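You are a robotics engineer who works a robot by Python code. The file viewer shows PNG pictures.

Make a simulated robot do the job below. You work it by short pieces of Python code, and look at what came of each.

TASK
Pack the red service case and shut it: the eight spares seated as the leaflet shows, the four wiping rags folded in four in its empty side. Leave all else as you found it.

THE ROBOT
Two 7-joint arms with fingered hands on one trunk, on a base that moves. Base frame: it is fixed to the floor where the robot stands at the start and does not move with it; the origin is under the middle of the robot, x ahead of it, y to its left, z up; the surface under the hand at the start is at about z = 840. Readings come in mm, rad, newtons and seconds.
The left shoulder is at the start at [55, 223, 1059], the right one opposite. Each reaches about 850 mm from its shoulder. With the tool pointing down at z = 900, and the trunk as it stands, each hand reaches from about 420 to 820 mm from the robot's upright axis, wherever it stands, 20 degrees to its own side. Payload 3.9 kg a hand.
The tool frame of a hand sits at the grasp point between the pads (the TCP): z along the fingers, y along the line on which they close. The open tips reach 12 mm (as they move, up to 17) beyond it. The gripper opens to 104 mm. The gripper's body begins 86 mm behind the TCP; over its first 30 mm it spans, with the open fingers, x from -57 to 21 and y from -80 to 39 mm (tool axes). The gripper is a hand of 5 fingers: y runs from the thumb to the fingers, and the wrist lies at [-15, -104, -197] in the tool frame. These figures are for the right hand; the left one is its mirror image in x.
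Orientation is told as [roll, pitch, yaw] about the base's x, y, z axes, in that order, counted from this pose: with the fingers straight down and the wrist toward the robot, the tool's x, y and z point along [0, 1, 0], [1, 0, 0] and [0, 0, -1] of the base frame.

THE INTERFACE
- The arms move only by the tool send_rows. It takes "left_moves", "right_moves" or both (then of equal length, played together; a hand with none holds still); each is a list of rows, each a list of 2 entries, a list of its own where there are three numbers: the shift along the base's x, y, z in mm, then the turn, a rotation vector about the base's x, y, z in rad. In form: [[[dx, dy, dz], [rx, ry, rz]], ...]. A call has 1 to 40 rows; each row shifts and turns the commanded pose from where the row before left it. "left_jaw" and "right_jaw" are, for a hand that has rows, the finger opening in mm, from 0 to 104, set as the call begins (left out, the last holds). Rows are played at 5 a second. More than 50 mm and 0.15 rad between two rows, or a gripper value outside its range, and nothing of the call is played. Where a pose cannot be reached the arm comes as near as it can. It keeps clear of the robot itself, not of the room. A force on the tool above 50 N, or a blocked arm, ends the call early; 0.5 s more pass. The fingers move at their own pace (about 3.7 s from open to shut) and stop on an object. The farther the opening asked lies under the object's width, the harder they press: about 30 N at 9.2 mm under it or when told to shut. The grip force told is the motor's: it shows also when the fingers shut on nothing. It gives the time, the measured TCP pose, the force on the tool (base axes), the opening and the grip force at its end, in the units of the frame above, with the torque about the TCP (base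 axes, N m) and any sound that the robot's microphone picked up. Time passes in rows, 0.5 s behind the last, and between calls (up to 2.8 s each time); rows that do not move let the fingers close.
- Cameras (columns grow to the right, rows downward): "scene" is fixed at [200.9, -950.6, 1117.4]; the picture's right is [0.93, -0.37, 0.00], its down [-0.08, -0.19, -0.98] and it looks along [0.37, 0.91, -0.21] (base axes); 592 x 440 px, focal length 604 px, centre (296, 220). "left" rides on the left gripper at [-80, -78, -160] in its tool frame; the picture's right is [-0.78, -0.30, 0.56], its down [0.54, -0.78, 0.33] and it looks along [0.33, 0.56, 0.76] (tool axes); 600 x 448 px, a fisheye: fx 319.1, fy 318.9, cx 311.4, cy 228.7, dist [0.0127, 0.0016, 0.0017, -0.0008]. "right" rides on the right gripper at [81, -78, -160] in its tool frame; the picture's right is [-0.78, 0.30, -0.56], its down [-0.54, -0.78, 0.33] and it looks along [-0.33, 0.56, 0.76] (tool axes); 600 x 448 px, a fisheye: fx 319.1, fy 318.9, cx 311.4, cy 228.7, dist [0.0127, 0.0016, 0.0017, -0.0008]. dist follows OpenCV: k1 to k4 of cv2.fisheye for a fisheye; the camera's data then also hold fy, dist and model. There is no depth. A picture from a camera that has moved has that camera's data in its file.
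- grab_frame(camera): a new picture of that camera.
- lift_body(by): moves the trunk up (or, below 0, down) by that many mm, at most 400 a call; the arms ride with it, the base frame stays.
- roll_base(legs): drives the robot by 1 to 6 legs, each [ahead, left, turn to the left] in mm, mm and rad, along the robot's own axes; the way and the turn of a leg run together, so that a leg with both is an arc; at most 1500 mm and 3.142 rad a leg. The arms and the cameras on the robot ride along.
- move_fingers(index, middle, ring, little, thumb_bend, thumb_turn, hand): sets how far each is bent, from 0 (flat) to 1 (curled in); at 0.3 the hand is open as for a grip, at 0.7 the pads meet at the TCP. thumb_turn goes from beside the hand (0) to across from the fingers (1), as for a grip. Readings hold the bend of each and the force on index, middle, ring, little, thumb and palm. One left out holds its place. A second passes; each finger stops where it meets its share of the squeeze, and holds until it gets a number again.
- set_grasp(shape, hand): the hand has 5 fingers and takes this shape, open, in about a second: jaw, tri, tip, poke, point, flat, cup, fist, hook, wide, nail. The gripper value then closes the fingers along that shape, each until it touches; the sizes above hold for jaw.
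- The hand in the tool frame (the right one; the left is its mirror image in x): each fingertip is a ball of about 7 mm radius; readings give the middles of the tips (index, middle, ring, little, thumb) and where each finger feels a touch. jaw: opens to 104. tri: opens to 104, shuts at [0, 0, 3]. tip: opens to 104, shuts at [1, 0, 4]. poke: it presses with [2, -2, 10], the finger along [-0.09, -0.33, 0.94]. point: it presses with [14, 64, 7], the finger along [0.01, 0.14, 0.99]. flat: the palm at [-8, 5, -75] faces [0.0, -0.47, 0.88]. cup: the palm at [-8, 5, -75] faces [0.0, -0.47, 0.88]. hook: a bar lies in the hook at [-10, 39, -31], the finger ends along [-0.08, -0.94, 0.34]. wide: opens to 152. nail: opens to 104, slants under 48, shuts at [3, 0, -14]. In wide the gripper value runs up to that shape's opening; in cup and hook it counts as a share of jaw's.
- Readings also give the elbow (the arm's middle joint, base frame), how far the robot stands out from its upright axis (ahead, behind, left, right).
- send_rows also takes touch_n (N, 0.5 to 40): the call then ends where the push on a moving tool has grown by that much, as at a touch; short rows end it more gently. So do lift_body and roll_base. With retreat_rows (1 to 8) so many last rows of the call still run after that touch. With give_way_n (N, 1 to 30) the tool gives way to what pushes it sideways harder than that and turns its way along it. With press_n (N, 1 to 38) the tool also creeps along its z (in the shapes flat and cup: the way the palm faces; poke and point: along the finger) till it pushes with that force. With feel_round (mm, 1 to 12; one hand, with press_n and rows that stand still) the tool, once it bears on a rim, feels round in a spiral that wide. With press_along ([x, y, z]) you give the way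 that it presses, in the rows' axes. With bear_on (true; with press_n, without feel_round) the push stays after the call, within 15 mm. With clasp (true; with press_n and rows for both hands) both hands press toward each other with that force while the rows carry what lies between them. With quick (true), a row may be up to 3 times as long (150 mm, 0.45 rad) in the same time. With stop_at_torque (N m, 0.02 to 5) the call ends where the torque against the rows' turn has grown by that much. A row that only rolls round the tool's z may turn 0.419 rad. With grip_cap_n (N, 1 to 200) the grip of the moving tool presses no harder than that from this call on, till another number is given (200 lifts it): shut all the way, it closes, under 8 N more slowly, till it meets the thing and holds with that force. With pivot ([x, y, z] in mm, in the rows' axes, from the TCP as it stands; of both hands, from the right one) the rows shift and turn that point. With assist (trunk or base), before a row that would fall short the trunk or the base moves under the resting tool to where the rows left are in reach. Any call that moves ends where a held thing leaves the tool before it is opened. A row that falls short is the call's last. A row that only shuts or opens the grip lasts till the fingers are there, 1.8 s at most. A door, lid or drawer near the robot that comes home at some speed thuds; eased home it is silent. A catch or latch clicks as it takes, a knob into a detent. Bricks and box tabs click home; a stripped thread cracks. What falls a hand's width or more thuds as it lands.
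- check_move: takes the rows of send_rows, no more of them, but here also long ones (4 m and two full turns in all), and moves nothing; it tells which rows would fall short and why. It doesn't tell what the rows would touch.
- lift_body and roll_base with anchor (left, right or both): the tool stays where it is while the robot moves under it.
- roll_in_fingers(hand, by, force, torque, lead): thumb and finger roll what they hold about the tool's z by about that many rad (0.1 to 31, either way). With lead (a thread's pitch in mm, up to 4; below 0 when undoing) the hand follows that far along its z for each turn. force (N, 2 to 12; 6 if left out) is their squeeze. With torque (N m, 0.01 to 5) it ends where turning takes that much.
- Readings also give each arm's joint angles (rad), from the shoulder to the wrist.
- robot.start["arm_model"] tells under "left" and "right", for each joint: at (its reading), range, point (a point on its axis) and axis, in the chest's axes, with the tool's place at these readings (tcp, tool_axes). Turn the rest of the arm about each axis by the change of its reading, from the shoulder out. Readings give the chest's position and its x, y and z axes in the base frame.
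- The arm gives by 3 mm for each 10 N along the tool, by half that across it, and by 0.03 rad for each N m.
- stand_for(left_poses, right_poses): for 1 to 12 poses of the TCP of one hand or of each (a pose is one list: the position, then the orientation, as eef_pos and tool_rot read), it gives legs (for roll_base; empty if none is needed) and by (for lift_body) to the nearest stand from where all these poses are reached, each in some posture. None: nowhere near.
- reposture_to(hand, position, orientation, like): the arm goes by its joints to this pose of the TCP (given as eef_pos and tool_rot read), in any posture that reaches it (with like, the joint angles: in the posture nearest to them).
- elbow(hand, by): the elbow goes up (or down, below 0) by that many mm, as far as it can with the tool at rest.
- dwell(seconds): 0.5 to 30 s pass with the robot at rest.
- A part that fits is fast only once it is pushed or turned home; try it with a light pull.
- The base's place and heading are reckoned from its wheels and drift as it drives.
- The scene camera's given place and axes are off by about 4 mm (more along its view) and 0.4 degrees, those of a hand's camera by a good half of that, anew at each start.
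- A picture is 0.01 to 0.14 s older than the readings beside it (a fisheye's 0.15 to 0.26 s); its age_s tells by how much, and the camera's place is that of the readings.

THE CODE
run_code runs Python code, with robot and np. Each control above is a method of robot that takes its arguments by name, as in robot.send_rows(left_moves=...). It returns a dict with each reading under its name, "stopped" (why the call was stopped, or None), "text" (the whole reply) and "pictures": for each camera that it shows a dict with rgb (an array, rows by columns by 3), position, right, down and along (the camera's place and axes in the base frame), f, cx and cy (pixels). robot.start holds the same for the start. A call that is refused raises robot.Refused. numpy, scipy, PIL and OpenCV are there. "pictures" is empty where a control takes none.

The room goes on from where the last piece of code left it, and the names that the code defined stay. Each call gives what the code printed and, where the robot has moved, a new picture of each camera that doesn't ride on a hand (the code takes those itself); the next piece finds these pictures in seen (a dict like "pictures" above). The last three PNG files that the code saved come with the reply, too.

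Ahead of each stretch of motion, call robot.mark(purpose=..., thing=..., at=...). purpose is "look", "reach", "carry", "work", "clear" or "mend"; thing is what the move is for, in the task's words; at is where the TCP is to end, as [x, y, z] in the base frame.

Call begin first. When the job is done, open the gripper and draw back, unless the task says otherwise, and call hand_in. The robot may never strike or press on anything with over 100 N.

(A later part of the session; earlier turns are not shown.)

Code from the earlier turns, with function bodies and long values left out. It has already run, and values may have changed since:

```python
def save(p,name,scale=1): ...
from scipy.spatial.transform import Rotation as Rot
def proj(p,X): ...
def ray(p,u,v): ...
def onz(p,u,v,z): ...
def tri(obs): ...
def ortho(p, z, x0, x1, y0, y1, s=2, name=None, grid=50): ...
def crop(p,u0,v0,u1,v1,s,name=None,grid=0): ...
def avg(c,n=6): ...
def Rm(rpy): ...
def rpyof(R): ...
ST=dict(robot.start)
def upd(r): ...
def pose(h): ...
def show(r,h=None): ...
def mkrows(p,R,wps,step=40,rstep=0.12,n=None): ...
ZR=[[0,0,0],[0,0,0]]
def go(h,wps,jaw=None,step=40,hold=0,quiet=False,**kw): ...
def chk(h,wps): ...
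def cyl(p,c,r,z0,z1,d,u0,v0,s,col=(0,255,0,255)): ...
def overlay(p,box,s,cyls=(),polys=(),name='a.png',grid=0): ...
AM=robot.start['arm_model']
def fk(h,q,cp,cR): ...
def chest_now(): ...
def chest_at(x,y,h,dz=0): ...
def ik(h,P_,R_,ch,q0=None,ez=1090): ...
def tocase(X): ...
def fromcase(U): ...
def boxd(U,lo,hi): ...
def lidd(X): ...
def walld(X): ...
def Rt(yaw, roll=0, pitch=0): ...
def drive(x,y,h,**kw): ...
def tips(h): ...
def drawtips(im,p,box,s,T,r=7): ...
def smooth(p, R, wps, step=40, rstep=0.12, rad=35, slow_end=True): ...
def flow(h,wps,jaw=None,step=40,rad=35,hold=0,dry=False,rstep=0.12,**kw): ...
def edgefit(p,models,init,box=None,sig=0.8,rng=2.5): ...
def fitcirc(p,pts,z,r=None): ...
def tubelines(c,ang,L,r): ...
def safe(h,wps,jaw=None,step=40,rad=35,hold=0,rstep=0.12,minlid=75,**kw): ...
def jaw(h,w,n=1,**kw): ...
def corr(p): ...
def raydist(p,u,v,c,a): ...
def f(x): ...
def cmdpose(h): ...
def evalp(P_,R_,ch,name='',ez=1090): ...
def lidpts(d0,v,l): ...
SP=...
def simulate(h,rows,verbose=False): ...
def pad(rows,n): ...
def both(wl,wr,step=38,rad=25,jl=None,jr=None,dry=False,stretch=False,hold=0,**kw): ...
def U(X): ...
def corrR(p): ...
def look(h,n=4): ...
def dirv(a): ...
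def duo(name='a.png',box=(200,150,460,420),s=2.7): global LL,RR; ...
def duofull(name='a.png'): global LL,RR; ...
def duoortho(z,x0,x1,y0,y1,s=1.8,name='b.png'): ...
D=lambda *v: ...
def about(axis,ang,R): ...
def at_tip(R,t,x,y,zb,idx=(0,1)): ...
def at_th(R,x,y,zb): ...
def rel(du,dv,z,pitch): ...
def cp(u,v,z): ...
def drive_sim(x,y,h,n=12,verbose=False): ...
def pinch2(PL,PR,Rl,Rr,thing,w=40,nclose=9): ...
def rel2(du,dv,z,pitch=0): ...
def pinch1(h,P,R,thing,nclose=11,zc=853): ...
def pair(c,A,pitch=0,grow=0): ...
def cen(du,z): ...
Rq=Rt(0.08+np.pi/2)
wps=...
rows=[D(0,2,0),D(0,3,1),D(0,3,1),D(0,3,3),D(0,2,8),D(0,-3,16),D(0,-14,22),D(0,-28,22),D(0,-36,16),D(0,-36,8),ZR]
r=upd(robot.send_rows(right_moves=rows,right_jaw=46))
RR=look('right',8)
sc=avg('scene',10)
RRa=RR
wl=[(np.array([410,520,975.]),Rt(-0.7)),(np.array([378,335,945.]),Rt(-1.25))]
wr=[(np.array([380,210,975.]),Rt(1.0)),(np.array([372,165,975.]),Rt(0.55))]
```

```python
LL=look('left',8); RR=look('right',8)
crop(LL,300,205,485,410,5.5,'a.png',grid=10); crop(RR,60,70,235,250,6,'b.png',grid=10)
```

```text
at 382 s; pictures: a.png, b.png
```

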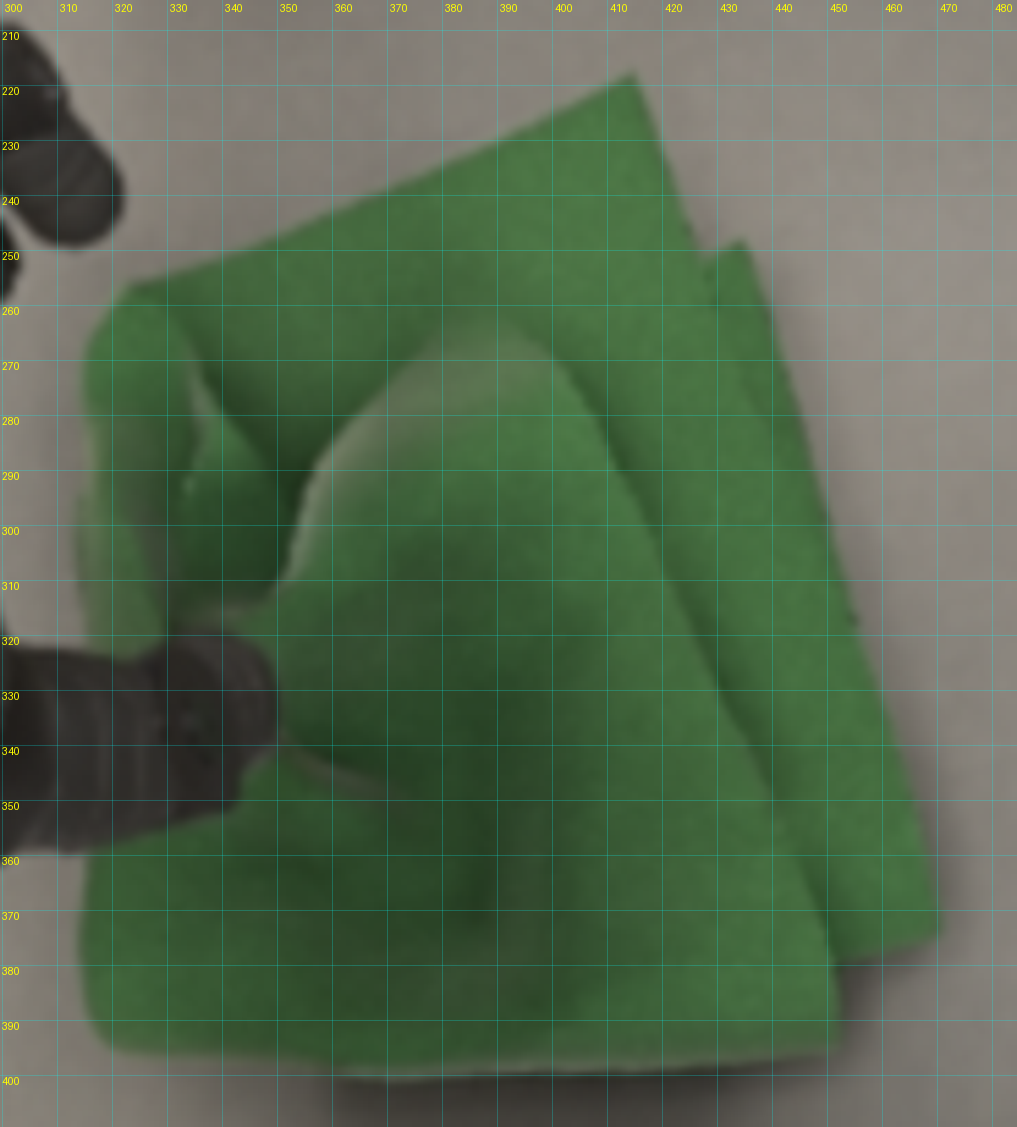

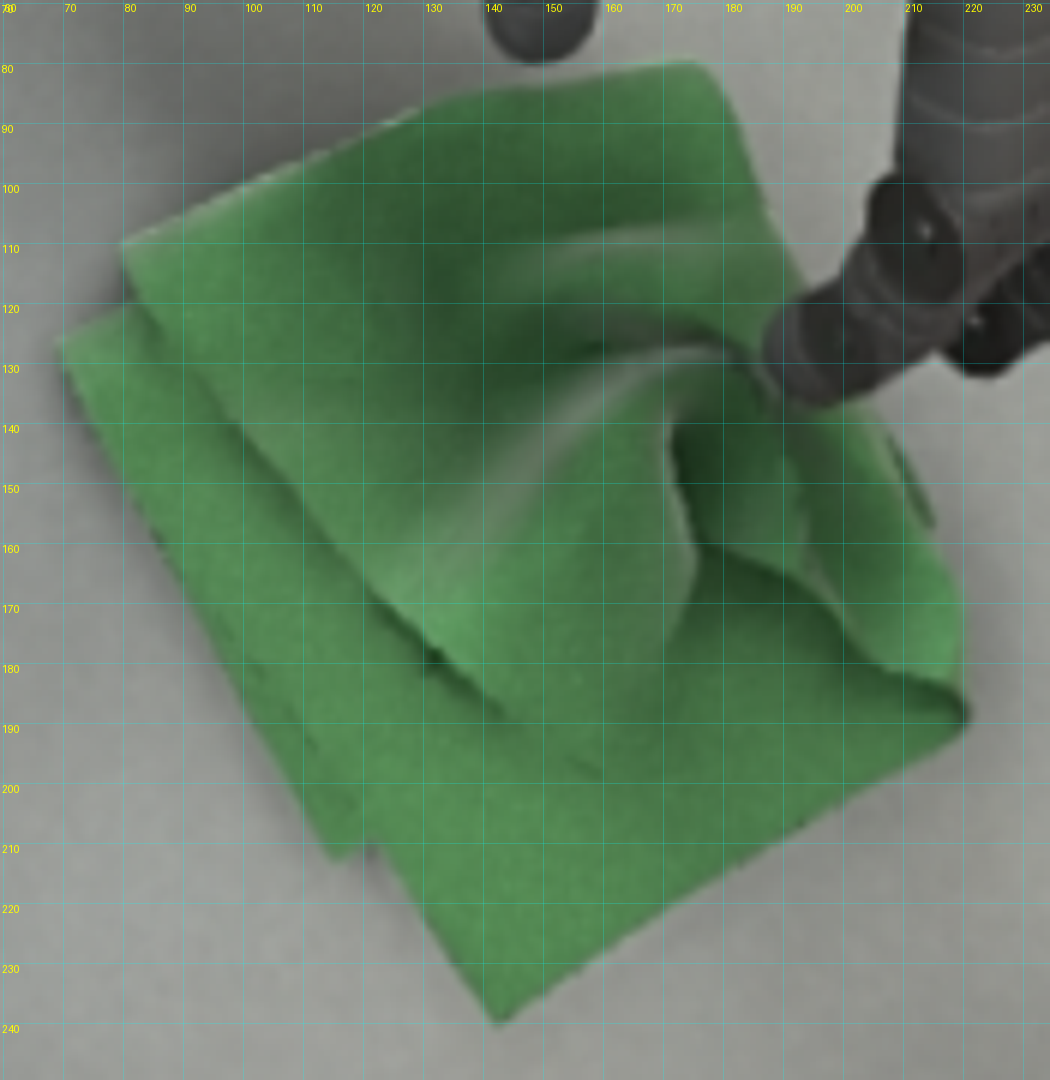

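```python
P={'B':[(LL,390,261),(RR,160,199),(RRa,222,291)],'lip':[(LL,357,287),(RR,175,163),(RRa,262,287)],'mouth':[(LL,348,312),(RR,172,138),(RRa,276,268)],'A':[(LL,414.5,218),(RR,142,240),(RRa,172.5,301)],'D':[(LL,434,248.5),(RR,115,213),(RRa,181.5,262.5)],'crease end':[(LL,323,256),(RR,221,188)],'c2 front outer':[(LL,453,395),(RR,80,110),(RRa,246,175)],'c2 front inner':[(LL,471,374),(RR,68.5,126),(RRa,227,175)],'front edge kink':[(LL,410,287),(RR,132,178),(RRa,220,255)]}
for n,v in P.items(): print(n,*tri(v))
```

```text
B [367.1 294.  839.3] [[-2.5, 0.3], [-2.2, 0.2], [-0.6, 0.6]]
lip [394.3 316.3 856.1] [[-1.8, 0.5], [0.4, 1.4], [-0.8, -1.7]]
mouth [397.7 338.6 866.4] [[0.3, -0.4], [-0.2, 2.3], [2.4, -1.5]]
A [333.4 260.5 841.6] [[0.9, -0.5], [0.4, 1.3], [1.9, -0.8]]
D [320.6 294.5 844. ] [[1.2, -0.5], [0.7, 0.9], [1.4, -0.6]]
crease end [430.1 276.7 850.6] [[-1.2, 0.1], [-1.0, 0.6]]
c2 front outer [321.8 416.3 849.3] [[-0.5, -0.3], [-1.0, 0.9], [1.1, -0.1]]
c2 front inner [305.8 401.9 847.1] [[0.6, -0.6], [-0.6, 0.8], [1.5, 0.1]]
front edge kink [348.2 322.7 844.7] [[-0.3, -0.5], [-1.7, 0.7], [1.6, 0.7]]
at 382 s; pictures: none, as the robot has not moved
```

```python
PA=np.array([366,279.,0]); RA=Rt(0.17)
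wl=[(np.array([385,470,1010.]),Rt(-1.25)),(np.array([390,590,1060.]),Rt(-1.3,0,-0.35))]
wr=[(np.array([370,200,965.]),Rt(0.4)),(PA+[0,-5,930],RA),(PA+[0,0,895],RA)]
both(wl,wr,step=30,rad=20,dry=True,stretch=True)
```

```text
10 rows ok
sim gaps: arm-lid 384 cam-lid 419 hand-lid 259 wall 338; end elbow [ 122.  669. 1043.] [ 1.58  0.83 -0.57  0.97  1.96 -1.9  -1.03]
sim gaps: arm-lid 240 cam-lid 335 hand-lid 170 wall 400; end elbow [ 309.  -53. 1087.] [ 1.81  0.24 -1.55  1.89  1.01 -1.61  1.59]
at 382 s; pictures: scene
```

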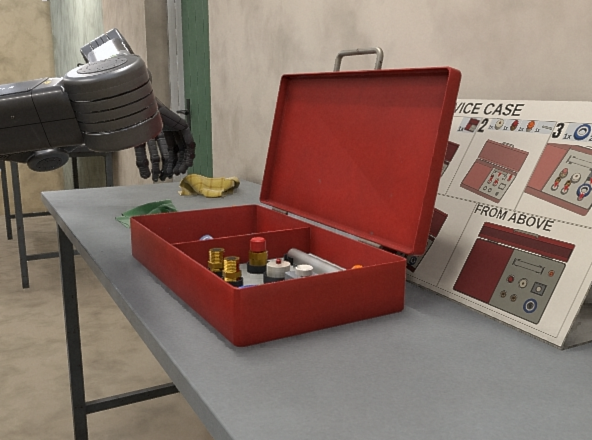

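```python
wl=[(np.array([385,460,990.]),Rt(-1.15)),(np.array([385,560,1020.]),Rt(-1.0))]
robot.mark(purpose='mend',thing='green rag (pinch the bare corner to shake it open)',at=[366.,279.,853.])
both(wl,wr,step=30,rad=20,stretch=True,jr=48)
pinch1('right',PA,RA,'green rag (pinch the bare corner)',nclose=11)
print(ST['right_fingertips'])
duofull('a.png')
```

```text
t 383.9 stopped: None
left pos [ 385.   561.  1019.6] rot [-0.002 -0.012 -1.002] F [0.5, -0.8, 0.3] w 48.5 gf 0.1 ff [0.1, 0.0, 0.0, 0.0, 0.1, 0.1]
   q [1.522, 0.916, -0.686, 1.393, 1.733, -1.74, -0.618] elb [99.0, 682.0, 1033.0]
right pos [364.8 280.1 894.5] rot [0.    0.003 0.173] F [0.1, 0.1, -0.5] w 47.8 gf 0.0 ff [0.0, 0.1, 0.0, 0.0, 0.0, 0.0]
   q [1.805, 0.239, -1.545, 1.897, 1.012, -1.611, 1.595] elb [308.0, -54.0, 1086.0]
  >> left joints allow a turn about the tool's z of: [0.873, -3.491]
  >> right joints allow a turn about the tool's z of: [1.92, -3.84]
t 384.7 stopped: None
right pos [366.1 279.5 864.1] rot [0.    0.003 0.173] F [0.0, 0.1, -0.4] w 47.8 gf 0.1 ff [0.0, 0.0, 0.0, 0.1, 0.0, 0.0]
   q [1.766, 0.243, -1.6, 1.901, 0.958, -1.569, 1.625] elb [309.0, -55.0, 1072.0]
  >> right joints allow a turn about the tool's z of: [1.92, -4.014]
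t 386.0 stopped: None
right pos [366.6 279.6 852.5] rot [ 0.003 -0.002  0.168] F [-0.3, -0.5, 6.6] w 48.2 gf 0.0 ff [0.1, 0.0, 0.0, 0.0, 0.1, 0.0]
   q [1.744, 0.241, -1.618, 1.901, 0.923, -1.56, 1.639] elb [309.0, -54.0, 1065.0]
  >> right joints allow a turn about the tool's z of: [1.745, -4.014]
t 390.5 stopped: None
right pos [366.2 279.4 853.9] rot [ 0.003 -0.002  0.168] F [0.7, -0.1, 4.3] w 0.0 gf 24.9 ff [0.1, 0.0, 0.0, 0.0, 0.0, 0.0]
   q [1.745, 0.243, -1.614, 1.904, 0.927, -1.564, 1.641] elb [309.0, -55.0, 1065.0]
  >> right joints allow a turn about the tool's z of: [1.745, -4.014]
[[5.4, 1.6, 4.2], [-11.8, 4.8, 4.5], [-28.5, 0.8, 0.0], [-43.2, 2.1, -11.9], [-1.8, -10.6, 4.0]]
at 391 s; pictures: scene, a.png
```

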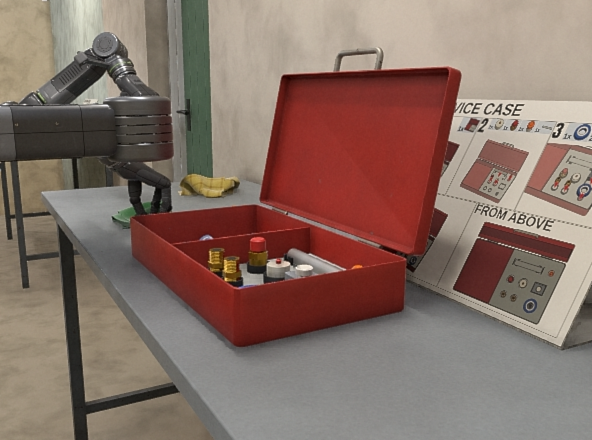

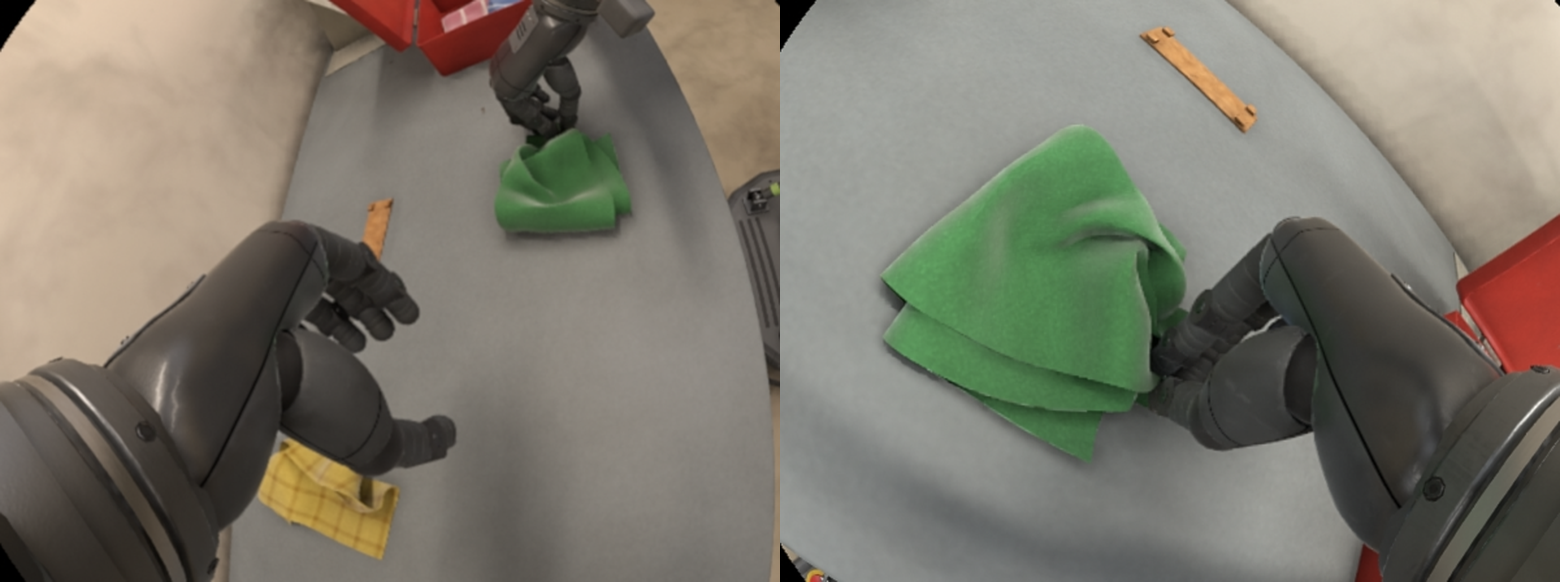

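```python
p,R=pose('right')
robot.mark(purpose='mend',thing='green rag (lift the corner to open it)',at=list(map(float,p+[10,40,250])))
safe('right',[(p+[0,5,40],R),(p+[10,35,135],R)],step=22,rad=20,hold=2)
duofull('a.png'); sc=avg('scene',4); crop(sc,90,120,230,240,6,'c.png')
```

```text
t 392.6 stopped: None
right pos [376.2 314.2 986.2] rot [0.002 0.    0.169] F [0.1, 0.1, -0.8] w 0.0 gf 25.5 ff [0.1, 0.0, 0.0, 0.1, 0.1, 0.0]
   q [1.948, 0.127, -1.415, 1.691, 1.161, -1.681, 1.471] elb [301.0, -18.0, 1135.0]
  >> right joints allow a turn about the tool's z of: [1.396, -2.793]
at 393 s; pictures: scene, a.png, c.png
```

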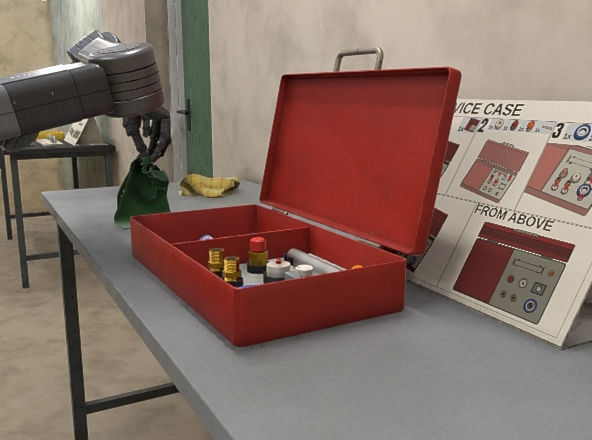

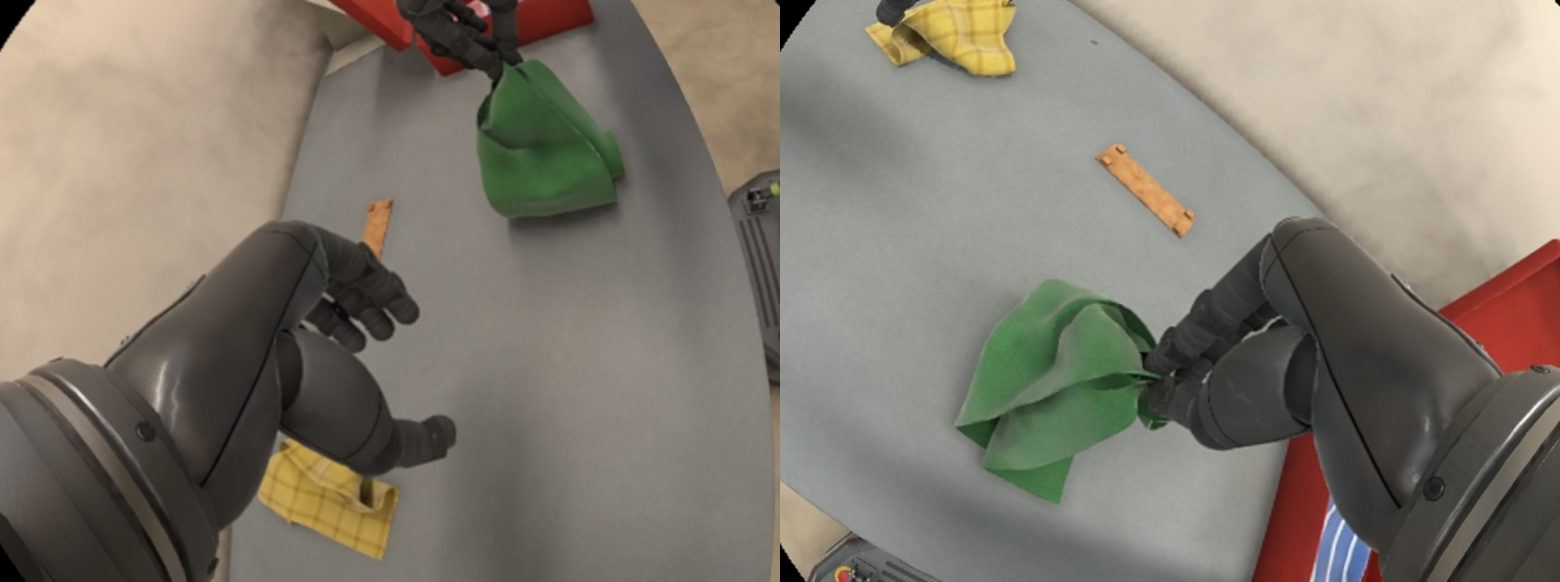

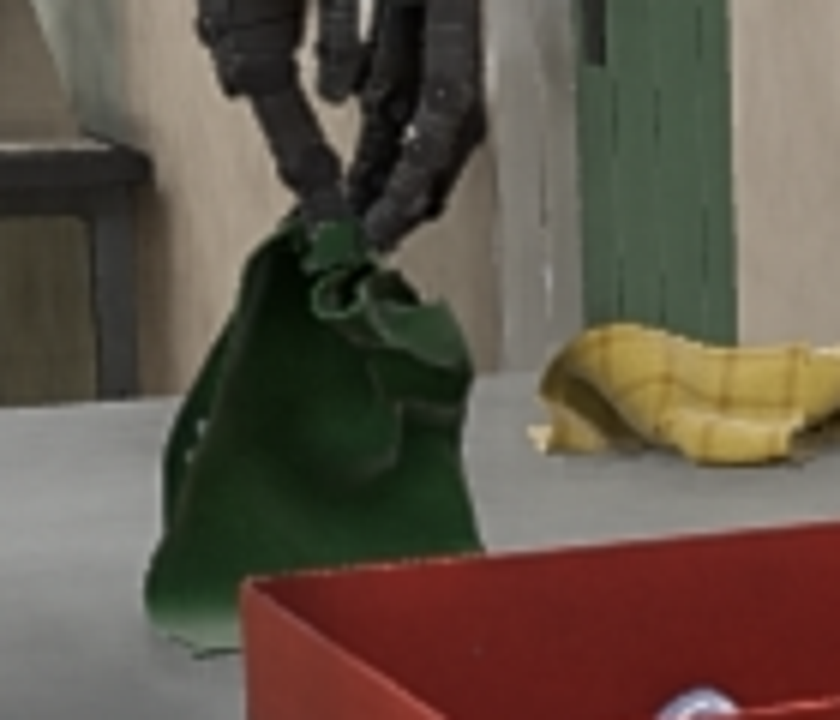

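```python
p,R=pose('right'); Rh=Rt(0.45,0,-0.35)
wps=[(np.array([378,350,1070.]),Rt(0.3,0,-0.15)),(np.array([385,385,1140.]),Rh)]
flow('right',wps,step=24,rad=20,dry=True)
safe('right',wps,step=24,rad=20,hold=3)
duofull('a.png'); sc=avg('scene',4); crop(sc,80,70,230,240,5,'c.png',grid=20)
```

```text
sim gaps: arm-lid 259 cam-lid 410 hand-lid 246 wall 384; end elbow [ 276.   12. 1201.] [ 2.15  0.04 -1.3   1.54  1.06 -1.5   1.2 ]
8 every row is in reach
t 395.1 stopped: None
right pos [ 385.2  385.4 1140.2] rot [-0.003 -0.351  0.454] F [0.3, 0.2, -1.0] w 0.0 gf 25.5 ff [0.1, 0.0, 0.0, 0.1, 0.0, 0.0]
   q [2.159, 0.031, -1.304, 1.534, 1.061, -1.499, 1.196] elb [274.0, 9.0, 1202.1]
  >> right joints allow a turn about the tool's z of: [1.047, -2.094]
at 397 s; pictures: scene, a.png, c.png
```

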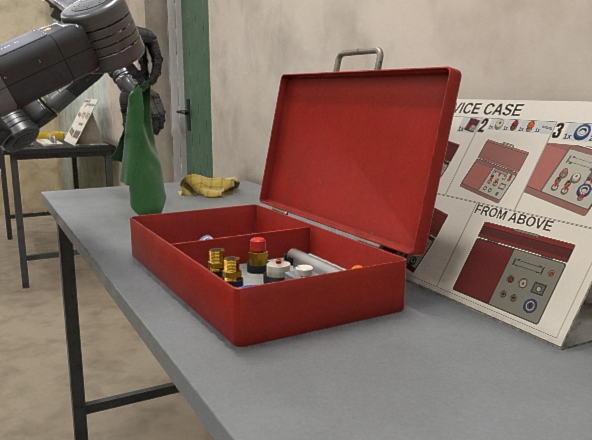

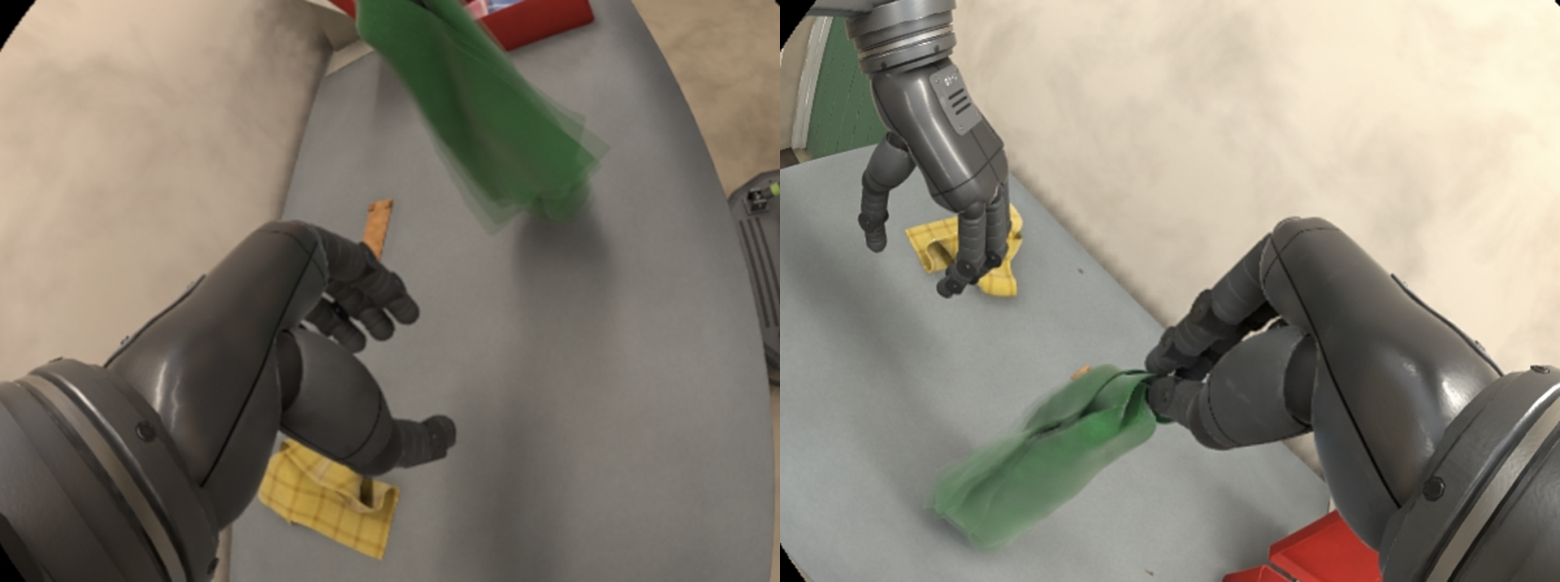

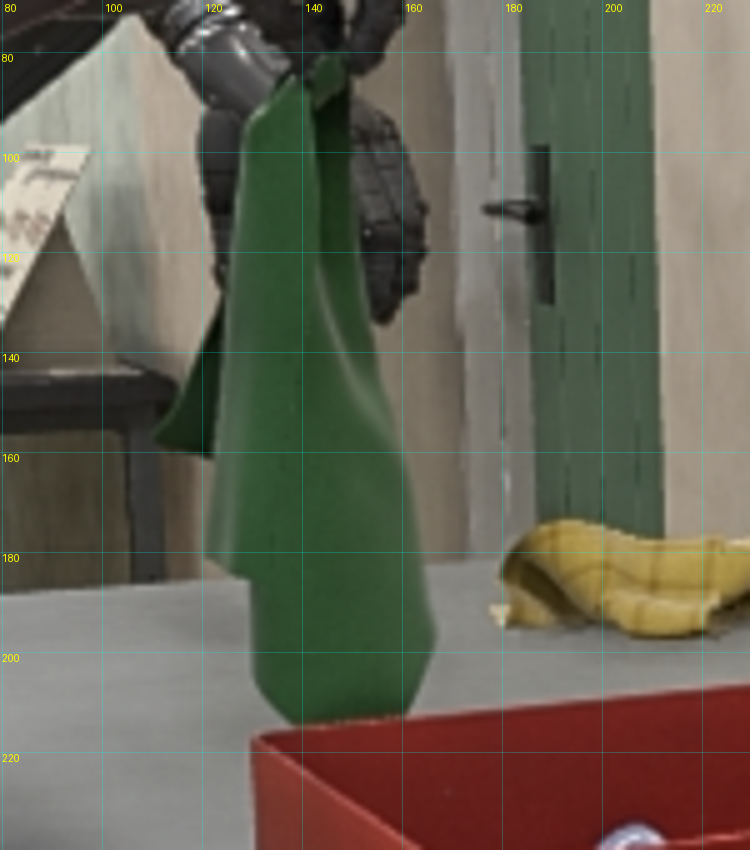

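```python
LL=look('left',6); RR=look('right',6); sc=avg('scene',6)
crop(LL,240,0,500,220,4,'a.png',grid=20); crop(RR,90,260,330,445,4,'b.png',grid=20); crop(sc,90,70,190,230,6,'c.png',grid=10)
```

```text
at 398 s; pictures: a.png, b.png, c.png
```

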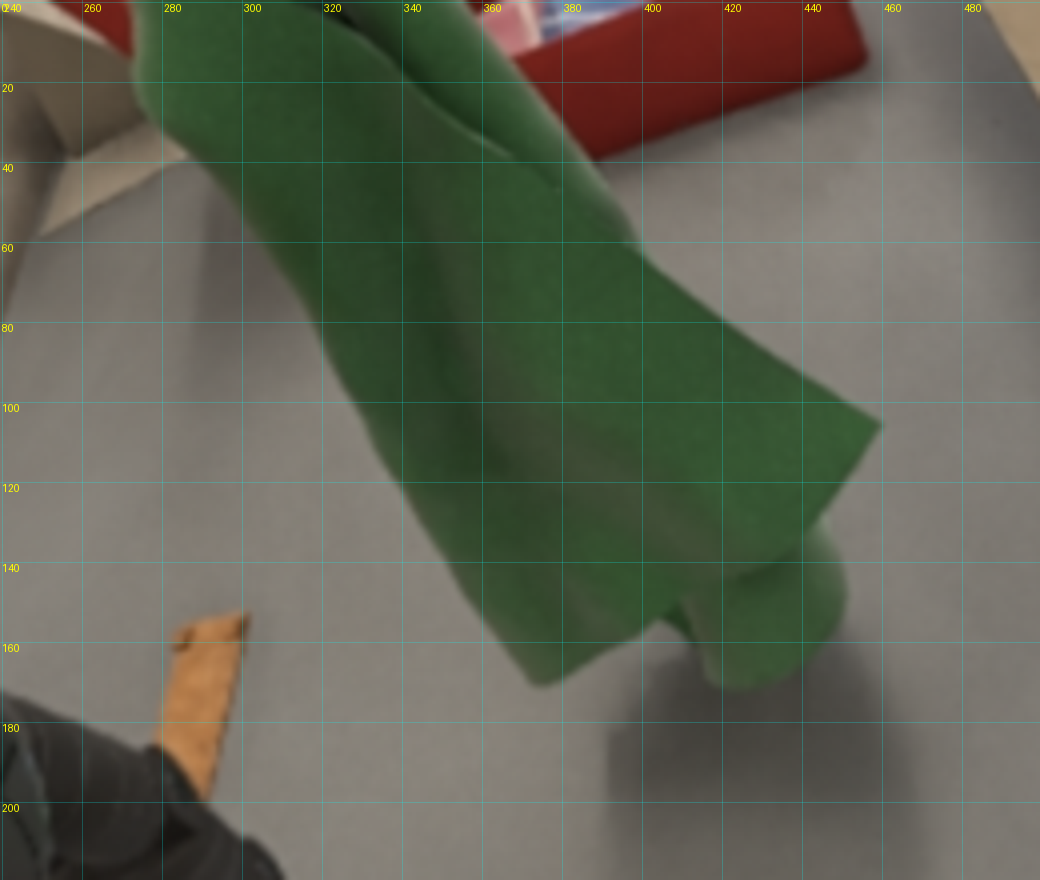

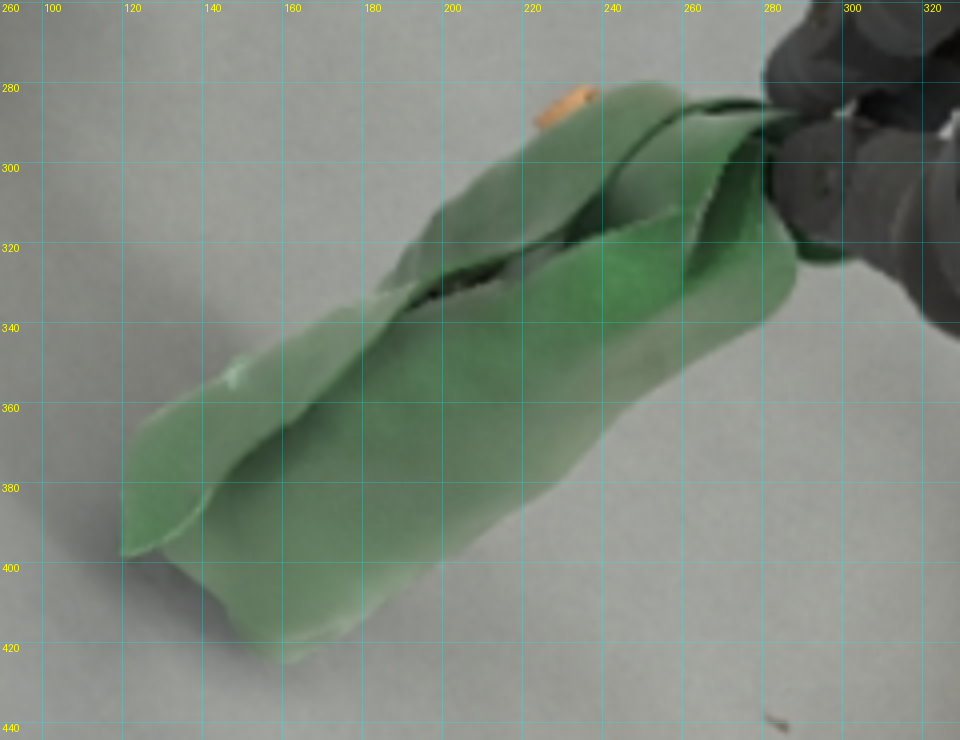

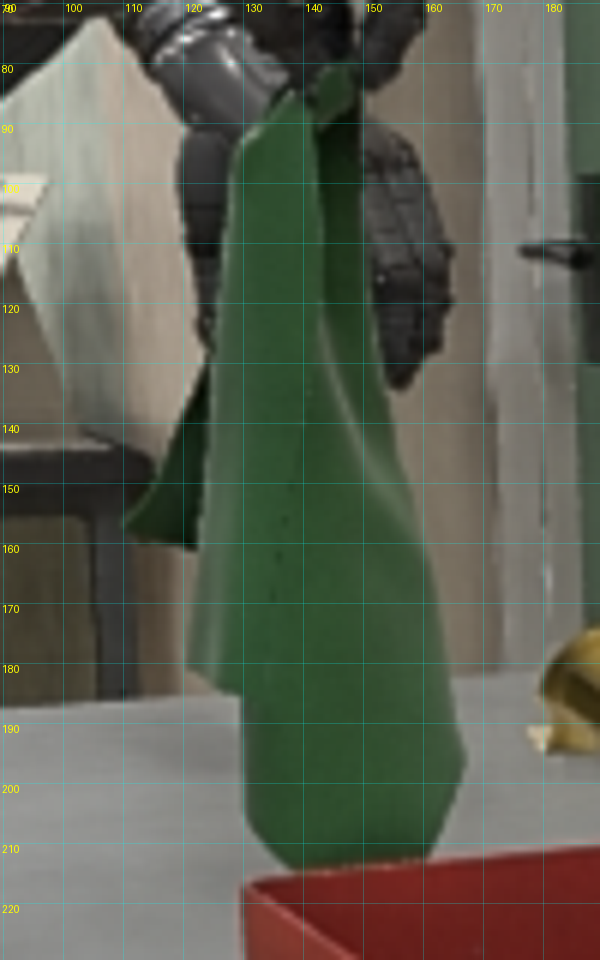

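```python
X,e=tri([(LL,460,106),(RR,119.5,398.5),(sc,109.8,156.8)]); print('corner',X,e)
def epi(pa,u,v,pb,curve):
    # intersect ray from pa with polyline 'curve' seen in pb
    best=None
    cv=np.array(curve,float); pts=np.concatenate([np.linspace(cv[i],cv[i+1],25) for i in range(len(cv)-1)])
    for q in pts:
        Y,er=tri([(pa,u,v),(pb,q[0],q[1])]); s=np.abs(er).sum()
        if best is None or s<best[0]: best=(s,Y,q)
    return best
upR=[(119.5,398.5),(133,394),(140,387),(147,376),(165,362),(180,345),(192,333),(215,323),(232,316),(245,297),(260,286),(285,287)]
for u,v in((440,93),(420,80),(398,62),(380,47),(355,31),(330,8)): print('upper edge',epi(LL,u,v,RR,upR))
loR=[(119.5,398.5),(120,383),(123,367),(135,360),(150,349),(175,335),(190,330)]
for u,v in((452,118),(443,131),(432,140),(418,144)): print('lower edge',epi(LL,u,v,RR,loR))
print('lower edge sc',epi(sc,121.5,160.7,LL,[(460,106),(443,131),(432,140),(418,144),(405,153),(374,171)]))
print('fold bottom',tri([(LL,374,171),(RR,186,333)]))
```

```text
corner [308.3 406.8 975.6] [[-3.3, -0.7], [4.4, -3.8], [-3.7, 1.1]]
upper edge (np.float64(0.0), array([318.7, 402.9, 989. ]), array([138.54166667, 388.45833333]))
upper edge (np.float64(0.5), array([ 328.4,  405.8, 1010. ]), array([150.        , 373.66666667]))
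upper edge (np.float64(0.30000000000000004), array([ 337.7,  405.2, 1031.7]), array([166.25      , 360.58333333]))
upper edge (np.float64(0.30000000000000004), array([ 343.2,  406.7, 1050.1]), array([177.5       , 347.83333333]))
upper edge (np.float64(0.4), array([ 352.2,  407.1, 1069.3]), array([194.875, 331.75 ]))
upper edge (np.float64(0.1), array([ 359.9,  401.5, 1089.7]), array([219.95833333, 320.95833333]))
lower edge (np.float64(0.2), array([313.7, 417.1, 972.8]), array([120.125     , 382.33333333]))
lower edge (np.float64(0.0), array([323.3, 423.4, 965.6]), array([122.        , 372.33333333]))
lower edge (np.float64(0.0), array([334.5, 426.6, 959.6]), array([127.5  , 364.375]))
lower edge (np.float64(0.30000000000000004), array([348.3, 425.9, 955.7]), array([137.5       , 358.16666667]))
lower edge sc (np.float64(0.0), array([342.6, 432.4, 965.4]), array([420.91666667, 143.16666667]))
fold bottom (array([421.5, 418.3, 914.6]), [[-9.5, -1.8], [-6.8, 5.0]])
at 398 s; pictures: none, as the robot has not moved
```

```python
def Rzy(z,y):
    z=np.array(z,float); z/=np.linalg.norm(z); y=np.array(y,float); y-=z*(y@z); y/=np.linalg.norm(y); return np.c_[np.cross(y,z),y,z]
def hand_pts(h,p,R):
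    m=np.array([1 if h=='left' else -1,1,1]); return p+(SP[:,:3]*m)@R.T,SP[:,3]
def hand_gap(pl,Rl,pr,Rr):
    a,ra=hand_pts('left',pl,Rl); b,rb=hand_pts('right',pr,Rr)
    return (np.linalg.norm(a[:,None]-b[None],axis=2)-ra[:,None]-rb[None]).min()
PRh=np.array([455,400,1168.]); RRh=Rt(0.2,0,-0.35)
for az,dn in((-0.25,0.45),(-0.25,0.3),(-0.45,0.45)):
    zt=np.r_[dirv(az)[:2]*np.cos(dn),-np.sin(dn)]; RL=Rzy(zt,dirv(az+np.pi/2)); PL=np.array([409,443,1012.])
    print(az,dn,'gap',hand_gap(PL,RL,PRh,RRh),rpyof(RL))
    wl=[(np.array([370,560,1020.]),Rzy([0.5,-0.3,-0.8],dirv(0.2))),(PL-zt*70+[0,10,0],RL),(PL,RL)]
    both(wl,[(PRh,RRh)],step=30,rad=20,dry=True)
```

```text
-0.25 0.45 gap 75.53957195809767 [-1.12079633e+00  2.22044605e-16  1.32079633e+00]
24 rows left hand would fall short: row 20 (row 20: joint 4 at its end (1 is at the shoulder); short by 10.0 mm and 0.087 rad; another posture of the arm reaches the last pose; with assist the robot looks for a place from which the rows are in reach)
left fingertips at the last pose, as now bent (base frame): [[423.0, 472.0, 1016.0], [416.0, 474.0, 1001.0], [405.0, 476.0, 987.0], [390.0, 482.0, 980.0], [404.0, 410.0, 1012.0]]
right fingertips at the last pose, as now bent (base frame): [[457.0, 407.0, 1165.0], [462.0, 390.0, 1165.0], [460.0, 373.0, 1168.0], [461.0, 357.0, 1180.0], [447.0, 396.0, 1162.0]]
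sim gaps: arm-lid 429 cam-lid 406 hand-lid 336 wall 348; end elbow [123. 653. 963.] [ 1.28  0.77 -0.97  2.35  0.21 -1.9   2.53]
sim gaps: arm-lid 297 cam-lid 460 hand-lid 289 wall 311; end elbow [ 253.   70. 1215.] [ 2.22 -0.15 -1.36  1.09  1.02 -1.52  1.15]
-0.25 0.3 gap 103.07553468501462 [-1.27079633  0.          1.32079633]
24 rows left hand would fall short: row 19, 20, 21 (row 19: joint 4 at its end (1 is at the shoulder); short by 11.0 mm and 0.122 rad; another posture of the arm reaches the last pose; with assist the robot looks for a place from which the rows are in reach)
left fingertips at the last pose, as now bent (base frame): [[423.0, 472.0, 1017.0], [418.0, 473.0, 1001.0], [409.0, 475.0, 986.0], [395.0, 481.0, 976.0], [404.0, 410.0, 1012.0]]
right fingertips at the last pose, as now bent (base frame): [[457.0, 407.0, 1165.0], [462.0, 390.0, 1165.0], [460.0, 373.0, 1168.0], [461.0, 357.0, 1180.0], [447.0, 396.0, 1162.0]]
sim gaps: arm-lid 432 cam-lid 422 hand-lid 336 wall 348; end elbow [ 94. 493. 790.] [ 0.68  0.21 -0.34  2.38 -0.36 -1.67  1.83]
sim gaps: arm-lid 297 cam-lid 460 hand-lid 289 wall 311; end elbow [ 253.   70. 1215.] [ 2.22 -0.15 -1.36  1.09  1.02 -1.52  1.15]
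-0.45 0.45 gap 87.12943465224646 [-1.12079633  0.          1.12079633]
23 rows ok
sim gaps: arm-lid 459 cam-lid 430 hand-lid 341 wall 348; end elbow [ 86. 664. 929.] [ 1.07  0.83 -0.7   2.37  0.29 -1.65  2.31]
sim gaps: arm-lid 297 cam-lid 460 hand-lid 289 wall 311; end elbow [ 253.   70. 1215.] [ 2.22 -0.15 -1.36  1.09  1.02 -1.52  1.15]
at 398 s; pictures: scene
```

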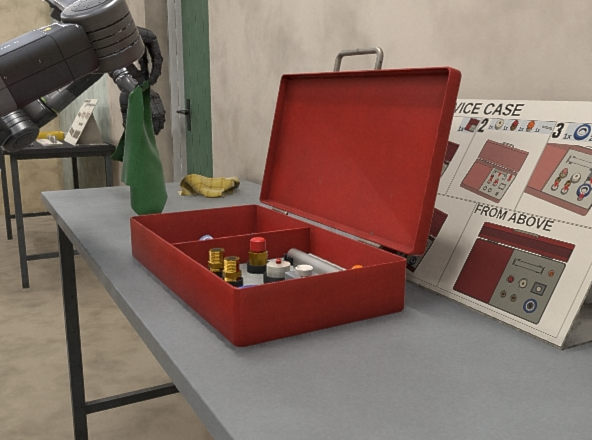

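```python
PRh=np.array([490,300,1172.]); RRh=Rt(0.2,0,-0.35)
az,dn=-0.42,0.5
zt=np.r_[dirv(az)[:2]*np.cos(dn),-np.sin(dn)]; RL=Rzy(zt,dirv(az+np.pi/2)); PL=np.array([444,343,1016.])
wl=[(np.array([400,500,1020.]),Rzy([0.5,-0.3,-0.8],dirv(0.2))),(PL-zt*75+[0,8,0],RL)]
print(hand_gap(PL,RL,PRh,RRh))
both(wl+[(PL,RL)],[(PRh,RRh)],step=30,rad=20,dry=True)
```

```text
76.19901698697083
23 rows ok
sim gaps: arm-lid 369 cam-lid 333 hand-lid 238 wall 340; end elbow [183. 590. 969.] [ 1.38  0.52 -1.06  2.19  0.23 -1.88  2.46]
sim gaps: arm-lid 289 cam-lid 372 hand-lid 195 wall 288; end elbow [ 276.  -23. 1207.] [ 2.18  0.14 -1.34  1.33  1.04 -1.51  1.09]
at 398 s; pictures: scene
```

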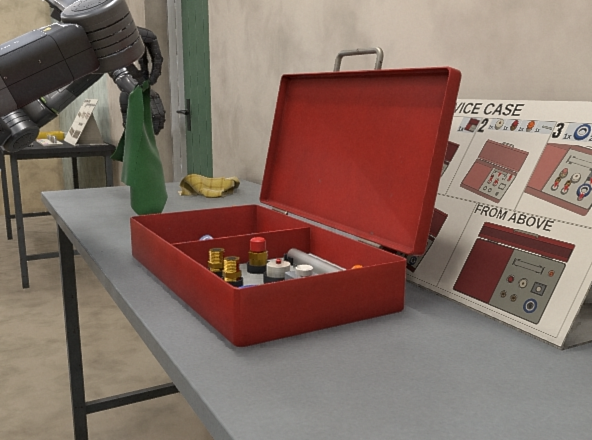

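```python
PRh=np.array([490,310,1172.]); RRh=Rt(0.0,0,-0.35)
az,dn=-0.65,0.5
zt=np.r_[dirv(az)[:2]*np.cos(dn),-np.sin(dn)]; RL=Rzy(zt,dirv(az+np.pi/2))
PL=PRh+Rot.from_rotvec([0,0,-0.454]).apply(np.array([331.7,415.5,985])-[385.2,385.4,1140.2]); print(PL)
wl=[(np.array([390,510,1030.]),Rzy([0.45,-0.35,-0.8],dirv(0.0))),(PL-zt*85+[0,8,0],RL)]
print(hand_gap(PL,RL,PRh,RRh))
both(wl+[(PL,RL)],[(PRh,RRh)],step=30,rad=20,dry=True)
```

```text
[ 455.12031917  360.51403632 1016.8       ]
76.39865735804798
22 rows ok
sim gaps: arm-lid 396 cam-lid 357 hand-lid 253 wall 322; end elbow [145. 609. 920.] [ 1.16  0.59 -0.75  2.19  0.33 -1.58  2.13]
sim gaps: arm-lid 295 cam-lid 388 hand-lid 209 wall 285; end elbow [ 266.   16. 1218.] [ 2.22  0.02 -1.4   1.21  1.   -1.63  1.22]
at 398 s; pictures: scene
```

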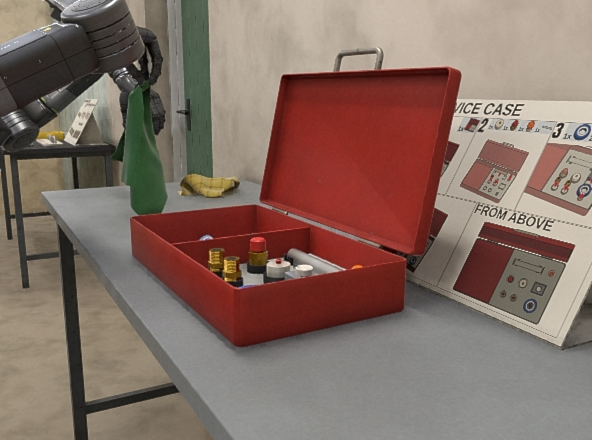

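```python
robot.mark(purpose='mend',thing='green rag (take the second corner)',at=list(map(float,PL+[0,0,40])))
r=upd(robot.lift_body(by=50)); show(r); print(r['chest position'])
PRh=np.array([490,310,1212.]); PL=PL+[0,0,40]
wl=[(np.array([390,510,1075.]),Rzy([0.45,-0.35,-0.8],dirv(0.0))),(PL-zt*85+[0,8,0],RL)]
p,R=pose('left'); simulate('left',smooth(p,R,wl+[(PL,RL)],30,0.12,20),verbose=True)
```

```text
t 399.2 stopped: None
left pos [ 385.9  561.8 1068.2] rot [ 0.002 -0.007 -1.002] F [0.4, -0.9, 0.2] w 48.5 gf 0.1 ff [0.1, 0.0, 0.0, 0.0, 0.0, 0.1]
   q [1.374, 0.754, -0.435, 1.314, 1.513, -1.89, -0.656] elb [117.0, 650.0, 1061.0]
right pos [ 386.6  385.9 1188.4] rot [ 0.002 -0.353  0.452] F [0.4, -0.3, -0.7] w 0.0 gf 25.2 ff [0.0, 0.0, 0.1, 0.1, 0.0, 0.0]
   q [1.773, -0.112, -0.937, 1.491, 0.67, -1.73, 0.93] elb [275.0, 54.0, 1161.0]
[-101.5, 179.3, 1116.5]
[ 386.  557. 1069.] [582. 565. 437. 346.] [ 110.  658. 1049.] [ 1.32  0.77 -0.39  1.38  1.51 -1.82 -0.55]
[ 387.  552. 1069.] [586. 561. 435. 350.] [ 100.  663. 1038.] [ 1.26  0.8  -0.35  1.45  1.51 -1.75 -0.44]
[ 387.  547. 1070.] [590. 557. 433. 354.] [  90.  667. 1027.] [ 1.21  0.82 -0.31  1.53  1.49 -1.68 -0.33]
[ 387.  543. 1071.] [592. 552. 430. 358.] [  80.  670. 1017.] [ 1.14  0.83 -0.26  1.6   1.47 -1.61 -0.22]
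[ 388.  538. 1071.] [593. 546. 429. 358.] [  70.  672. 1007.] [ 1.08  0.85 -0.22  1.68  1.43 -1.55 -0.1 ]
[ 388.  533. 1072.] [592. 540. 428. 358.] [ 60. 674. 997.] [ 1.02  0.86 -0.18  1.75  1.38 -1.49  0.03]
[ 389.  528. 1073.] [590. 532. 426. 359.] [ 52. 674. 987.] [ 0.96  0.86 -0.15  1.83  1.32 -1.43  0.16]
[ 389.  521. 1074.] [585. 523. 423. 361.] [ 46. 673. 978.] [ 0.91  0.86 -0.12  1.91  1.24 -1.39  0.3 ]
[ 390.  514. 1075.] [578. 514. 420. 364.] [ 42. 670. 968.] [ 0.86  0.84 -0.1   1.98  1.14 -1.37  0.44]
[ 390.  507. 1076.] [571. 504. 417. 365.] [ 41. 665. 959.] [ 0.83  0.82 -0.09  2.05  1.03 -1.36  0.59]
[ 391.  500. 1077.] [563. 494. 414. 365.] [ 43. 658. 950.] [ 0.81  0.79 -0.08  2.11  0.92 -1.38  0.73]
[ 391.  494. 1079.] [557. 490. 411. 365.] [ 48. 650. 942.] [ 0.79  0.76 -0.07  2.14  0.86 -1.41  0.86]
[ 392.  484. 1081.] [550. 484. 405. 366.] [ 55. 640. 934.] [ 0.79  0.71 -0.08  2.17  0.79 -1.45  0.98]
[ 392.  472. 1084.] [540. 477. 398. 367.] [ 64. 628. 927.] [ 0.8   0.66 -0.09  2.21  0.71 -1.49  1.11]
[ 393.  460. 1087.] [529. 471. 386. 368.] [ 75. 615. 921.] [ 0.81  0.61 -0.11  2.24  0.63 -1.55  1.23]
[ 394.  448. 1089.] [519. 465. 374. 370.] [ 86. 600. 915.] [ 0.82  0.55 -0.14  2.27  0.55 -1.61  1.35]
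[ 394.  436. 1092.] [509. 459. 362. 371.] [ 98. 584. 911.] [ 0.83  0.49 -0.16  2.29  0.47 -1.67  1.46]
[ 397.  421. 1095.] [495. 451. 347. 372.] [110. 564. 907.] [ 0.85  0.42 -0.21  2.3   0.37 -1.73  1.57]
[ 403.  408. 1092.] [479. 439. 330. 368.] [119. 545. 902.] [ 0.86  0.36 -0.25  2.3   0.28 -1.76  1.67]
[ 417.  395. 1083.] [458. 419. 310. 356.] [121. 536. 899.] [ 0.85  0.33 -0.3   2.26  0.22 -1.72  1.68]
[ 436.  378. 1070.] [431. 391. 284. 339.] [123. 524. 894.] [ 0.84  0.3  -0.36  2.19  0.16 -1.66  1.7 ]
[ 455.  361. 1057.] [403. 363. 257. 322.] [126. 512. 891.] [ 0.84  0.26 -0.42  2.13  0.1  -1.6   1.71]
sim gaps: arm-lid 403 cam-lid 363 hand-lid 257 wall 322; end elbow [126. 512. 891.] [ 0.84  0.26 -0.42  2.13  0.1  -1.6   1.71]
at 399 s; pictures: scene
```

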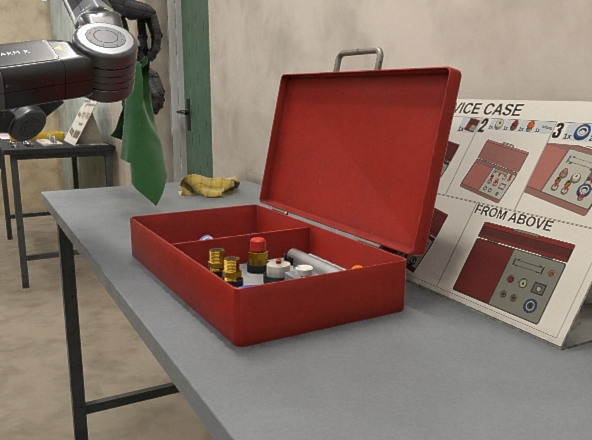

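```python
Ppre=PL-zt*85+[0,8,0]
for ez in (980,1020):
    print(ik('left',Ppre,RL,chest_now(),np.array([1.3,0.6,-0.95,2.15,0.35,-1.7,2.2]),ez))
print(np.array(AM['left']['range']).T)
```

```text
(array([ 1.03905303,  0.74447728, -0.541254  ,  2.315102  ,  0.50738145,
       -1.61562603,  2.06026212]), np.float64(0.00042842384702672186), [array([ -83.22046,  338.04098, 1112.69467]), array([ -92.12888227,  407.07010745, 1112.44348423]), array([ -42.41974479,  480.44816305, 1069.90063097]), array([ 89.91058411, 646.16504164, 980.46515569]), array([ 134.31326512,  585.08023314, 1044.13137929]), array([ 188.95527762,  439.63202004, 1178.91144029]), array([ 239.69180755,  442.72248986, 1157.84703431])])
(array([ 1.17131513,  0.86994645, -0.72056634,  2.31511768,  0.5654549 ,
       -1.53046082,  2.20324595]), np.float64(0.0004278733130215882), [array([ -83.22046,  338.04098, 1112.69467]), array([ -92.13070009,  407.06987064, 1112.44288199]), array([ -46.27161982,  488.59893479, 1082.1872761 ]), array([  77.50195722,  672.42536975, 1020.04920603]), array([ 125.67358418,  603.36329916, 1071.68638746]), array([ 188.95177861,  439.63236637, 1178.90314794]), array([ 239.69182797,  442.72249373, 1157.84716851])])
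[[-1.15192 -0.40143 -2.56563  0.03491 -2.86234 -2.00713 -3.00197]
 [ 2.96706  2.56563  2.56563  2.51327  2.86234  2.00713  3.00197]]
at 399 s; pictures: none, as the robot has not moved
```

```python
both([wl[0]],[(PRh,RRh)],step=30,rad=20,stretch=True,jl=44)
if ST['left_elbow'][2]<1010:
    r=upd(robot.elbow(hand='left',by=float(1030-ST['left_elbow'][2]))); show(r,'left')
p,R=pose('left'); simulate('left',smooth(p,R,[wl[1],(PL,RL)],30,0.12,20))
safe('left',[wl[1]],step=26,hold=4)
duofull('a.png'); sc=avg('scene',4); crop(sc,120,30,290,230,4.5,'c.png',grid=20)
```

```text
t 405.8 stopped: None
left pos [ 389.8  508.1 1076. ] rot [-0.466 -0.433  0.211] F [-0.3, -1.4, 1.0] w 44.2 gf 0.0 ff [0.0, 0.0, 0.1, 0.1, 0.1, 0.1]
   q [0.817, 0.967, -0.187, 2.098, 1.007, -1.22, 0.798] elb [12.0, 686.0, 985.0]
right pos [ 488.4  309.  1212.8] rot [-0.005 -0.346  0.   ] F [-0.1, 0.0, -0.6] w 0.0 gf 24.7 ff [0.0, 0.1, 0.0, 0.0, 0.0, 0.1]
   q [2.007, -0.026, -1.21, 1.162, 0.782, -1.702, 1.119] elb [263.0, 27.0, 1231.0]
  >> left joints allow a turn about the tool's z of: [3.491, -2.269]
  >> right joints allow a turn about the tool's z of: [0.698, -1.745]
t 406.9 stopped: None
left pos [ 389.8  508.1 1075.9] rot [-0.464 -0.433  0.211] F [-0.1, -1.1, 0.9] w 44.2 gf 0.1 ff [0.0, 0.1, 0.1, 0.1, 0.0, 0.0]
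   q [0.913, 1.136, -0.393, 2.096, 1.054, -1.054, 0.904] elb [-13.0, 709.0, 1030.0]
sim gaps: arm-lid 403 cam-lid 363 hand-lid 257 wall 322; end elbow [124. 581. 942.] [ 0.98  0.5  -0.65  2.12  0.24 -1.54  2.  ]
t 409.7 stopped: None
left pos [ 395.4  414.1 1097.7] rot [-1.07   0.002  0.922] F [-0.3, -1.8, 1.6] w 44.2 gf 0.1 ff [0.0, 0.0, 0.0, 0.1, 0.0, 0.0]
   q [0.988, 0.696, -0.469, 2.316, 0.487, -1.642, 2.0] elb [91.0, 632.0, 968.0]
  >> left joints allow a turn about the tool's z of: [6.283, -1.047]
at 410 s; pictures: scene, a.png, c.png
```

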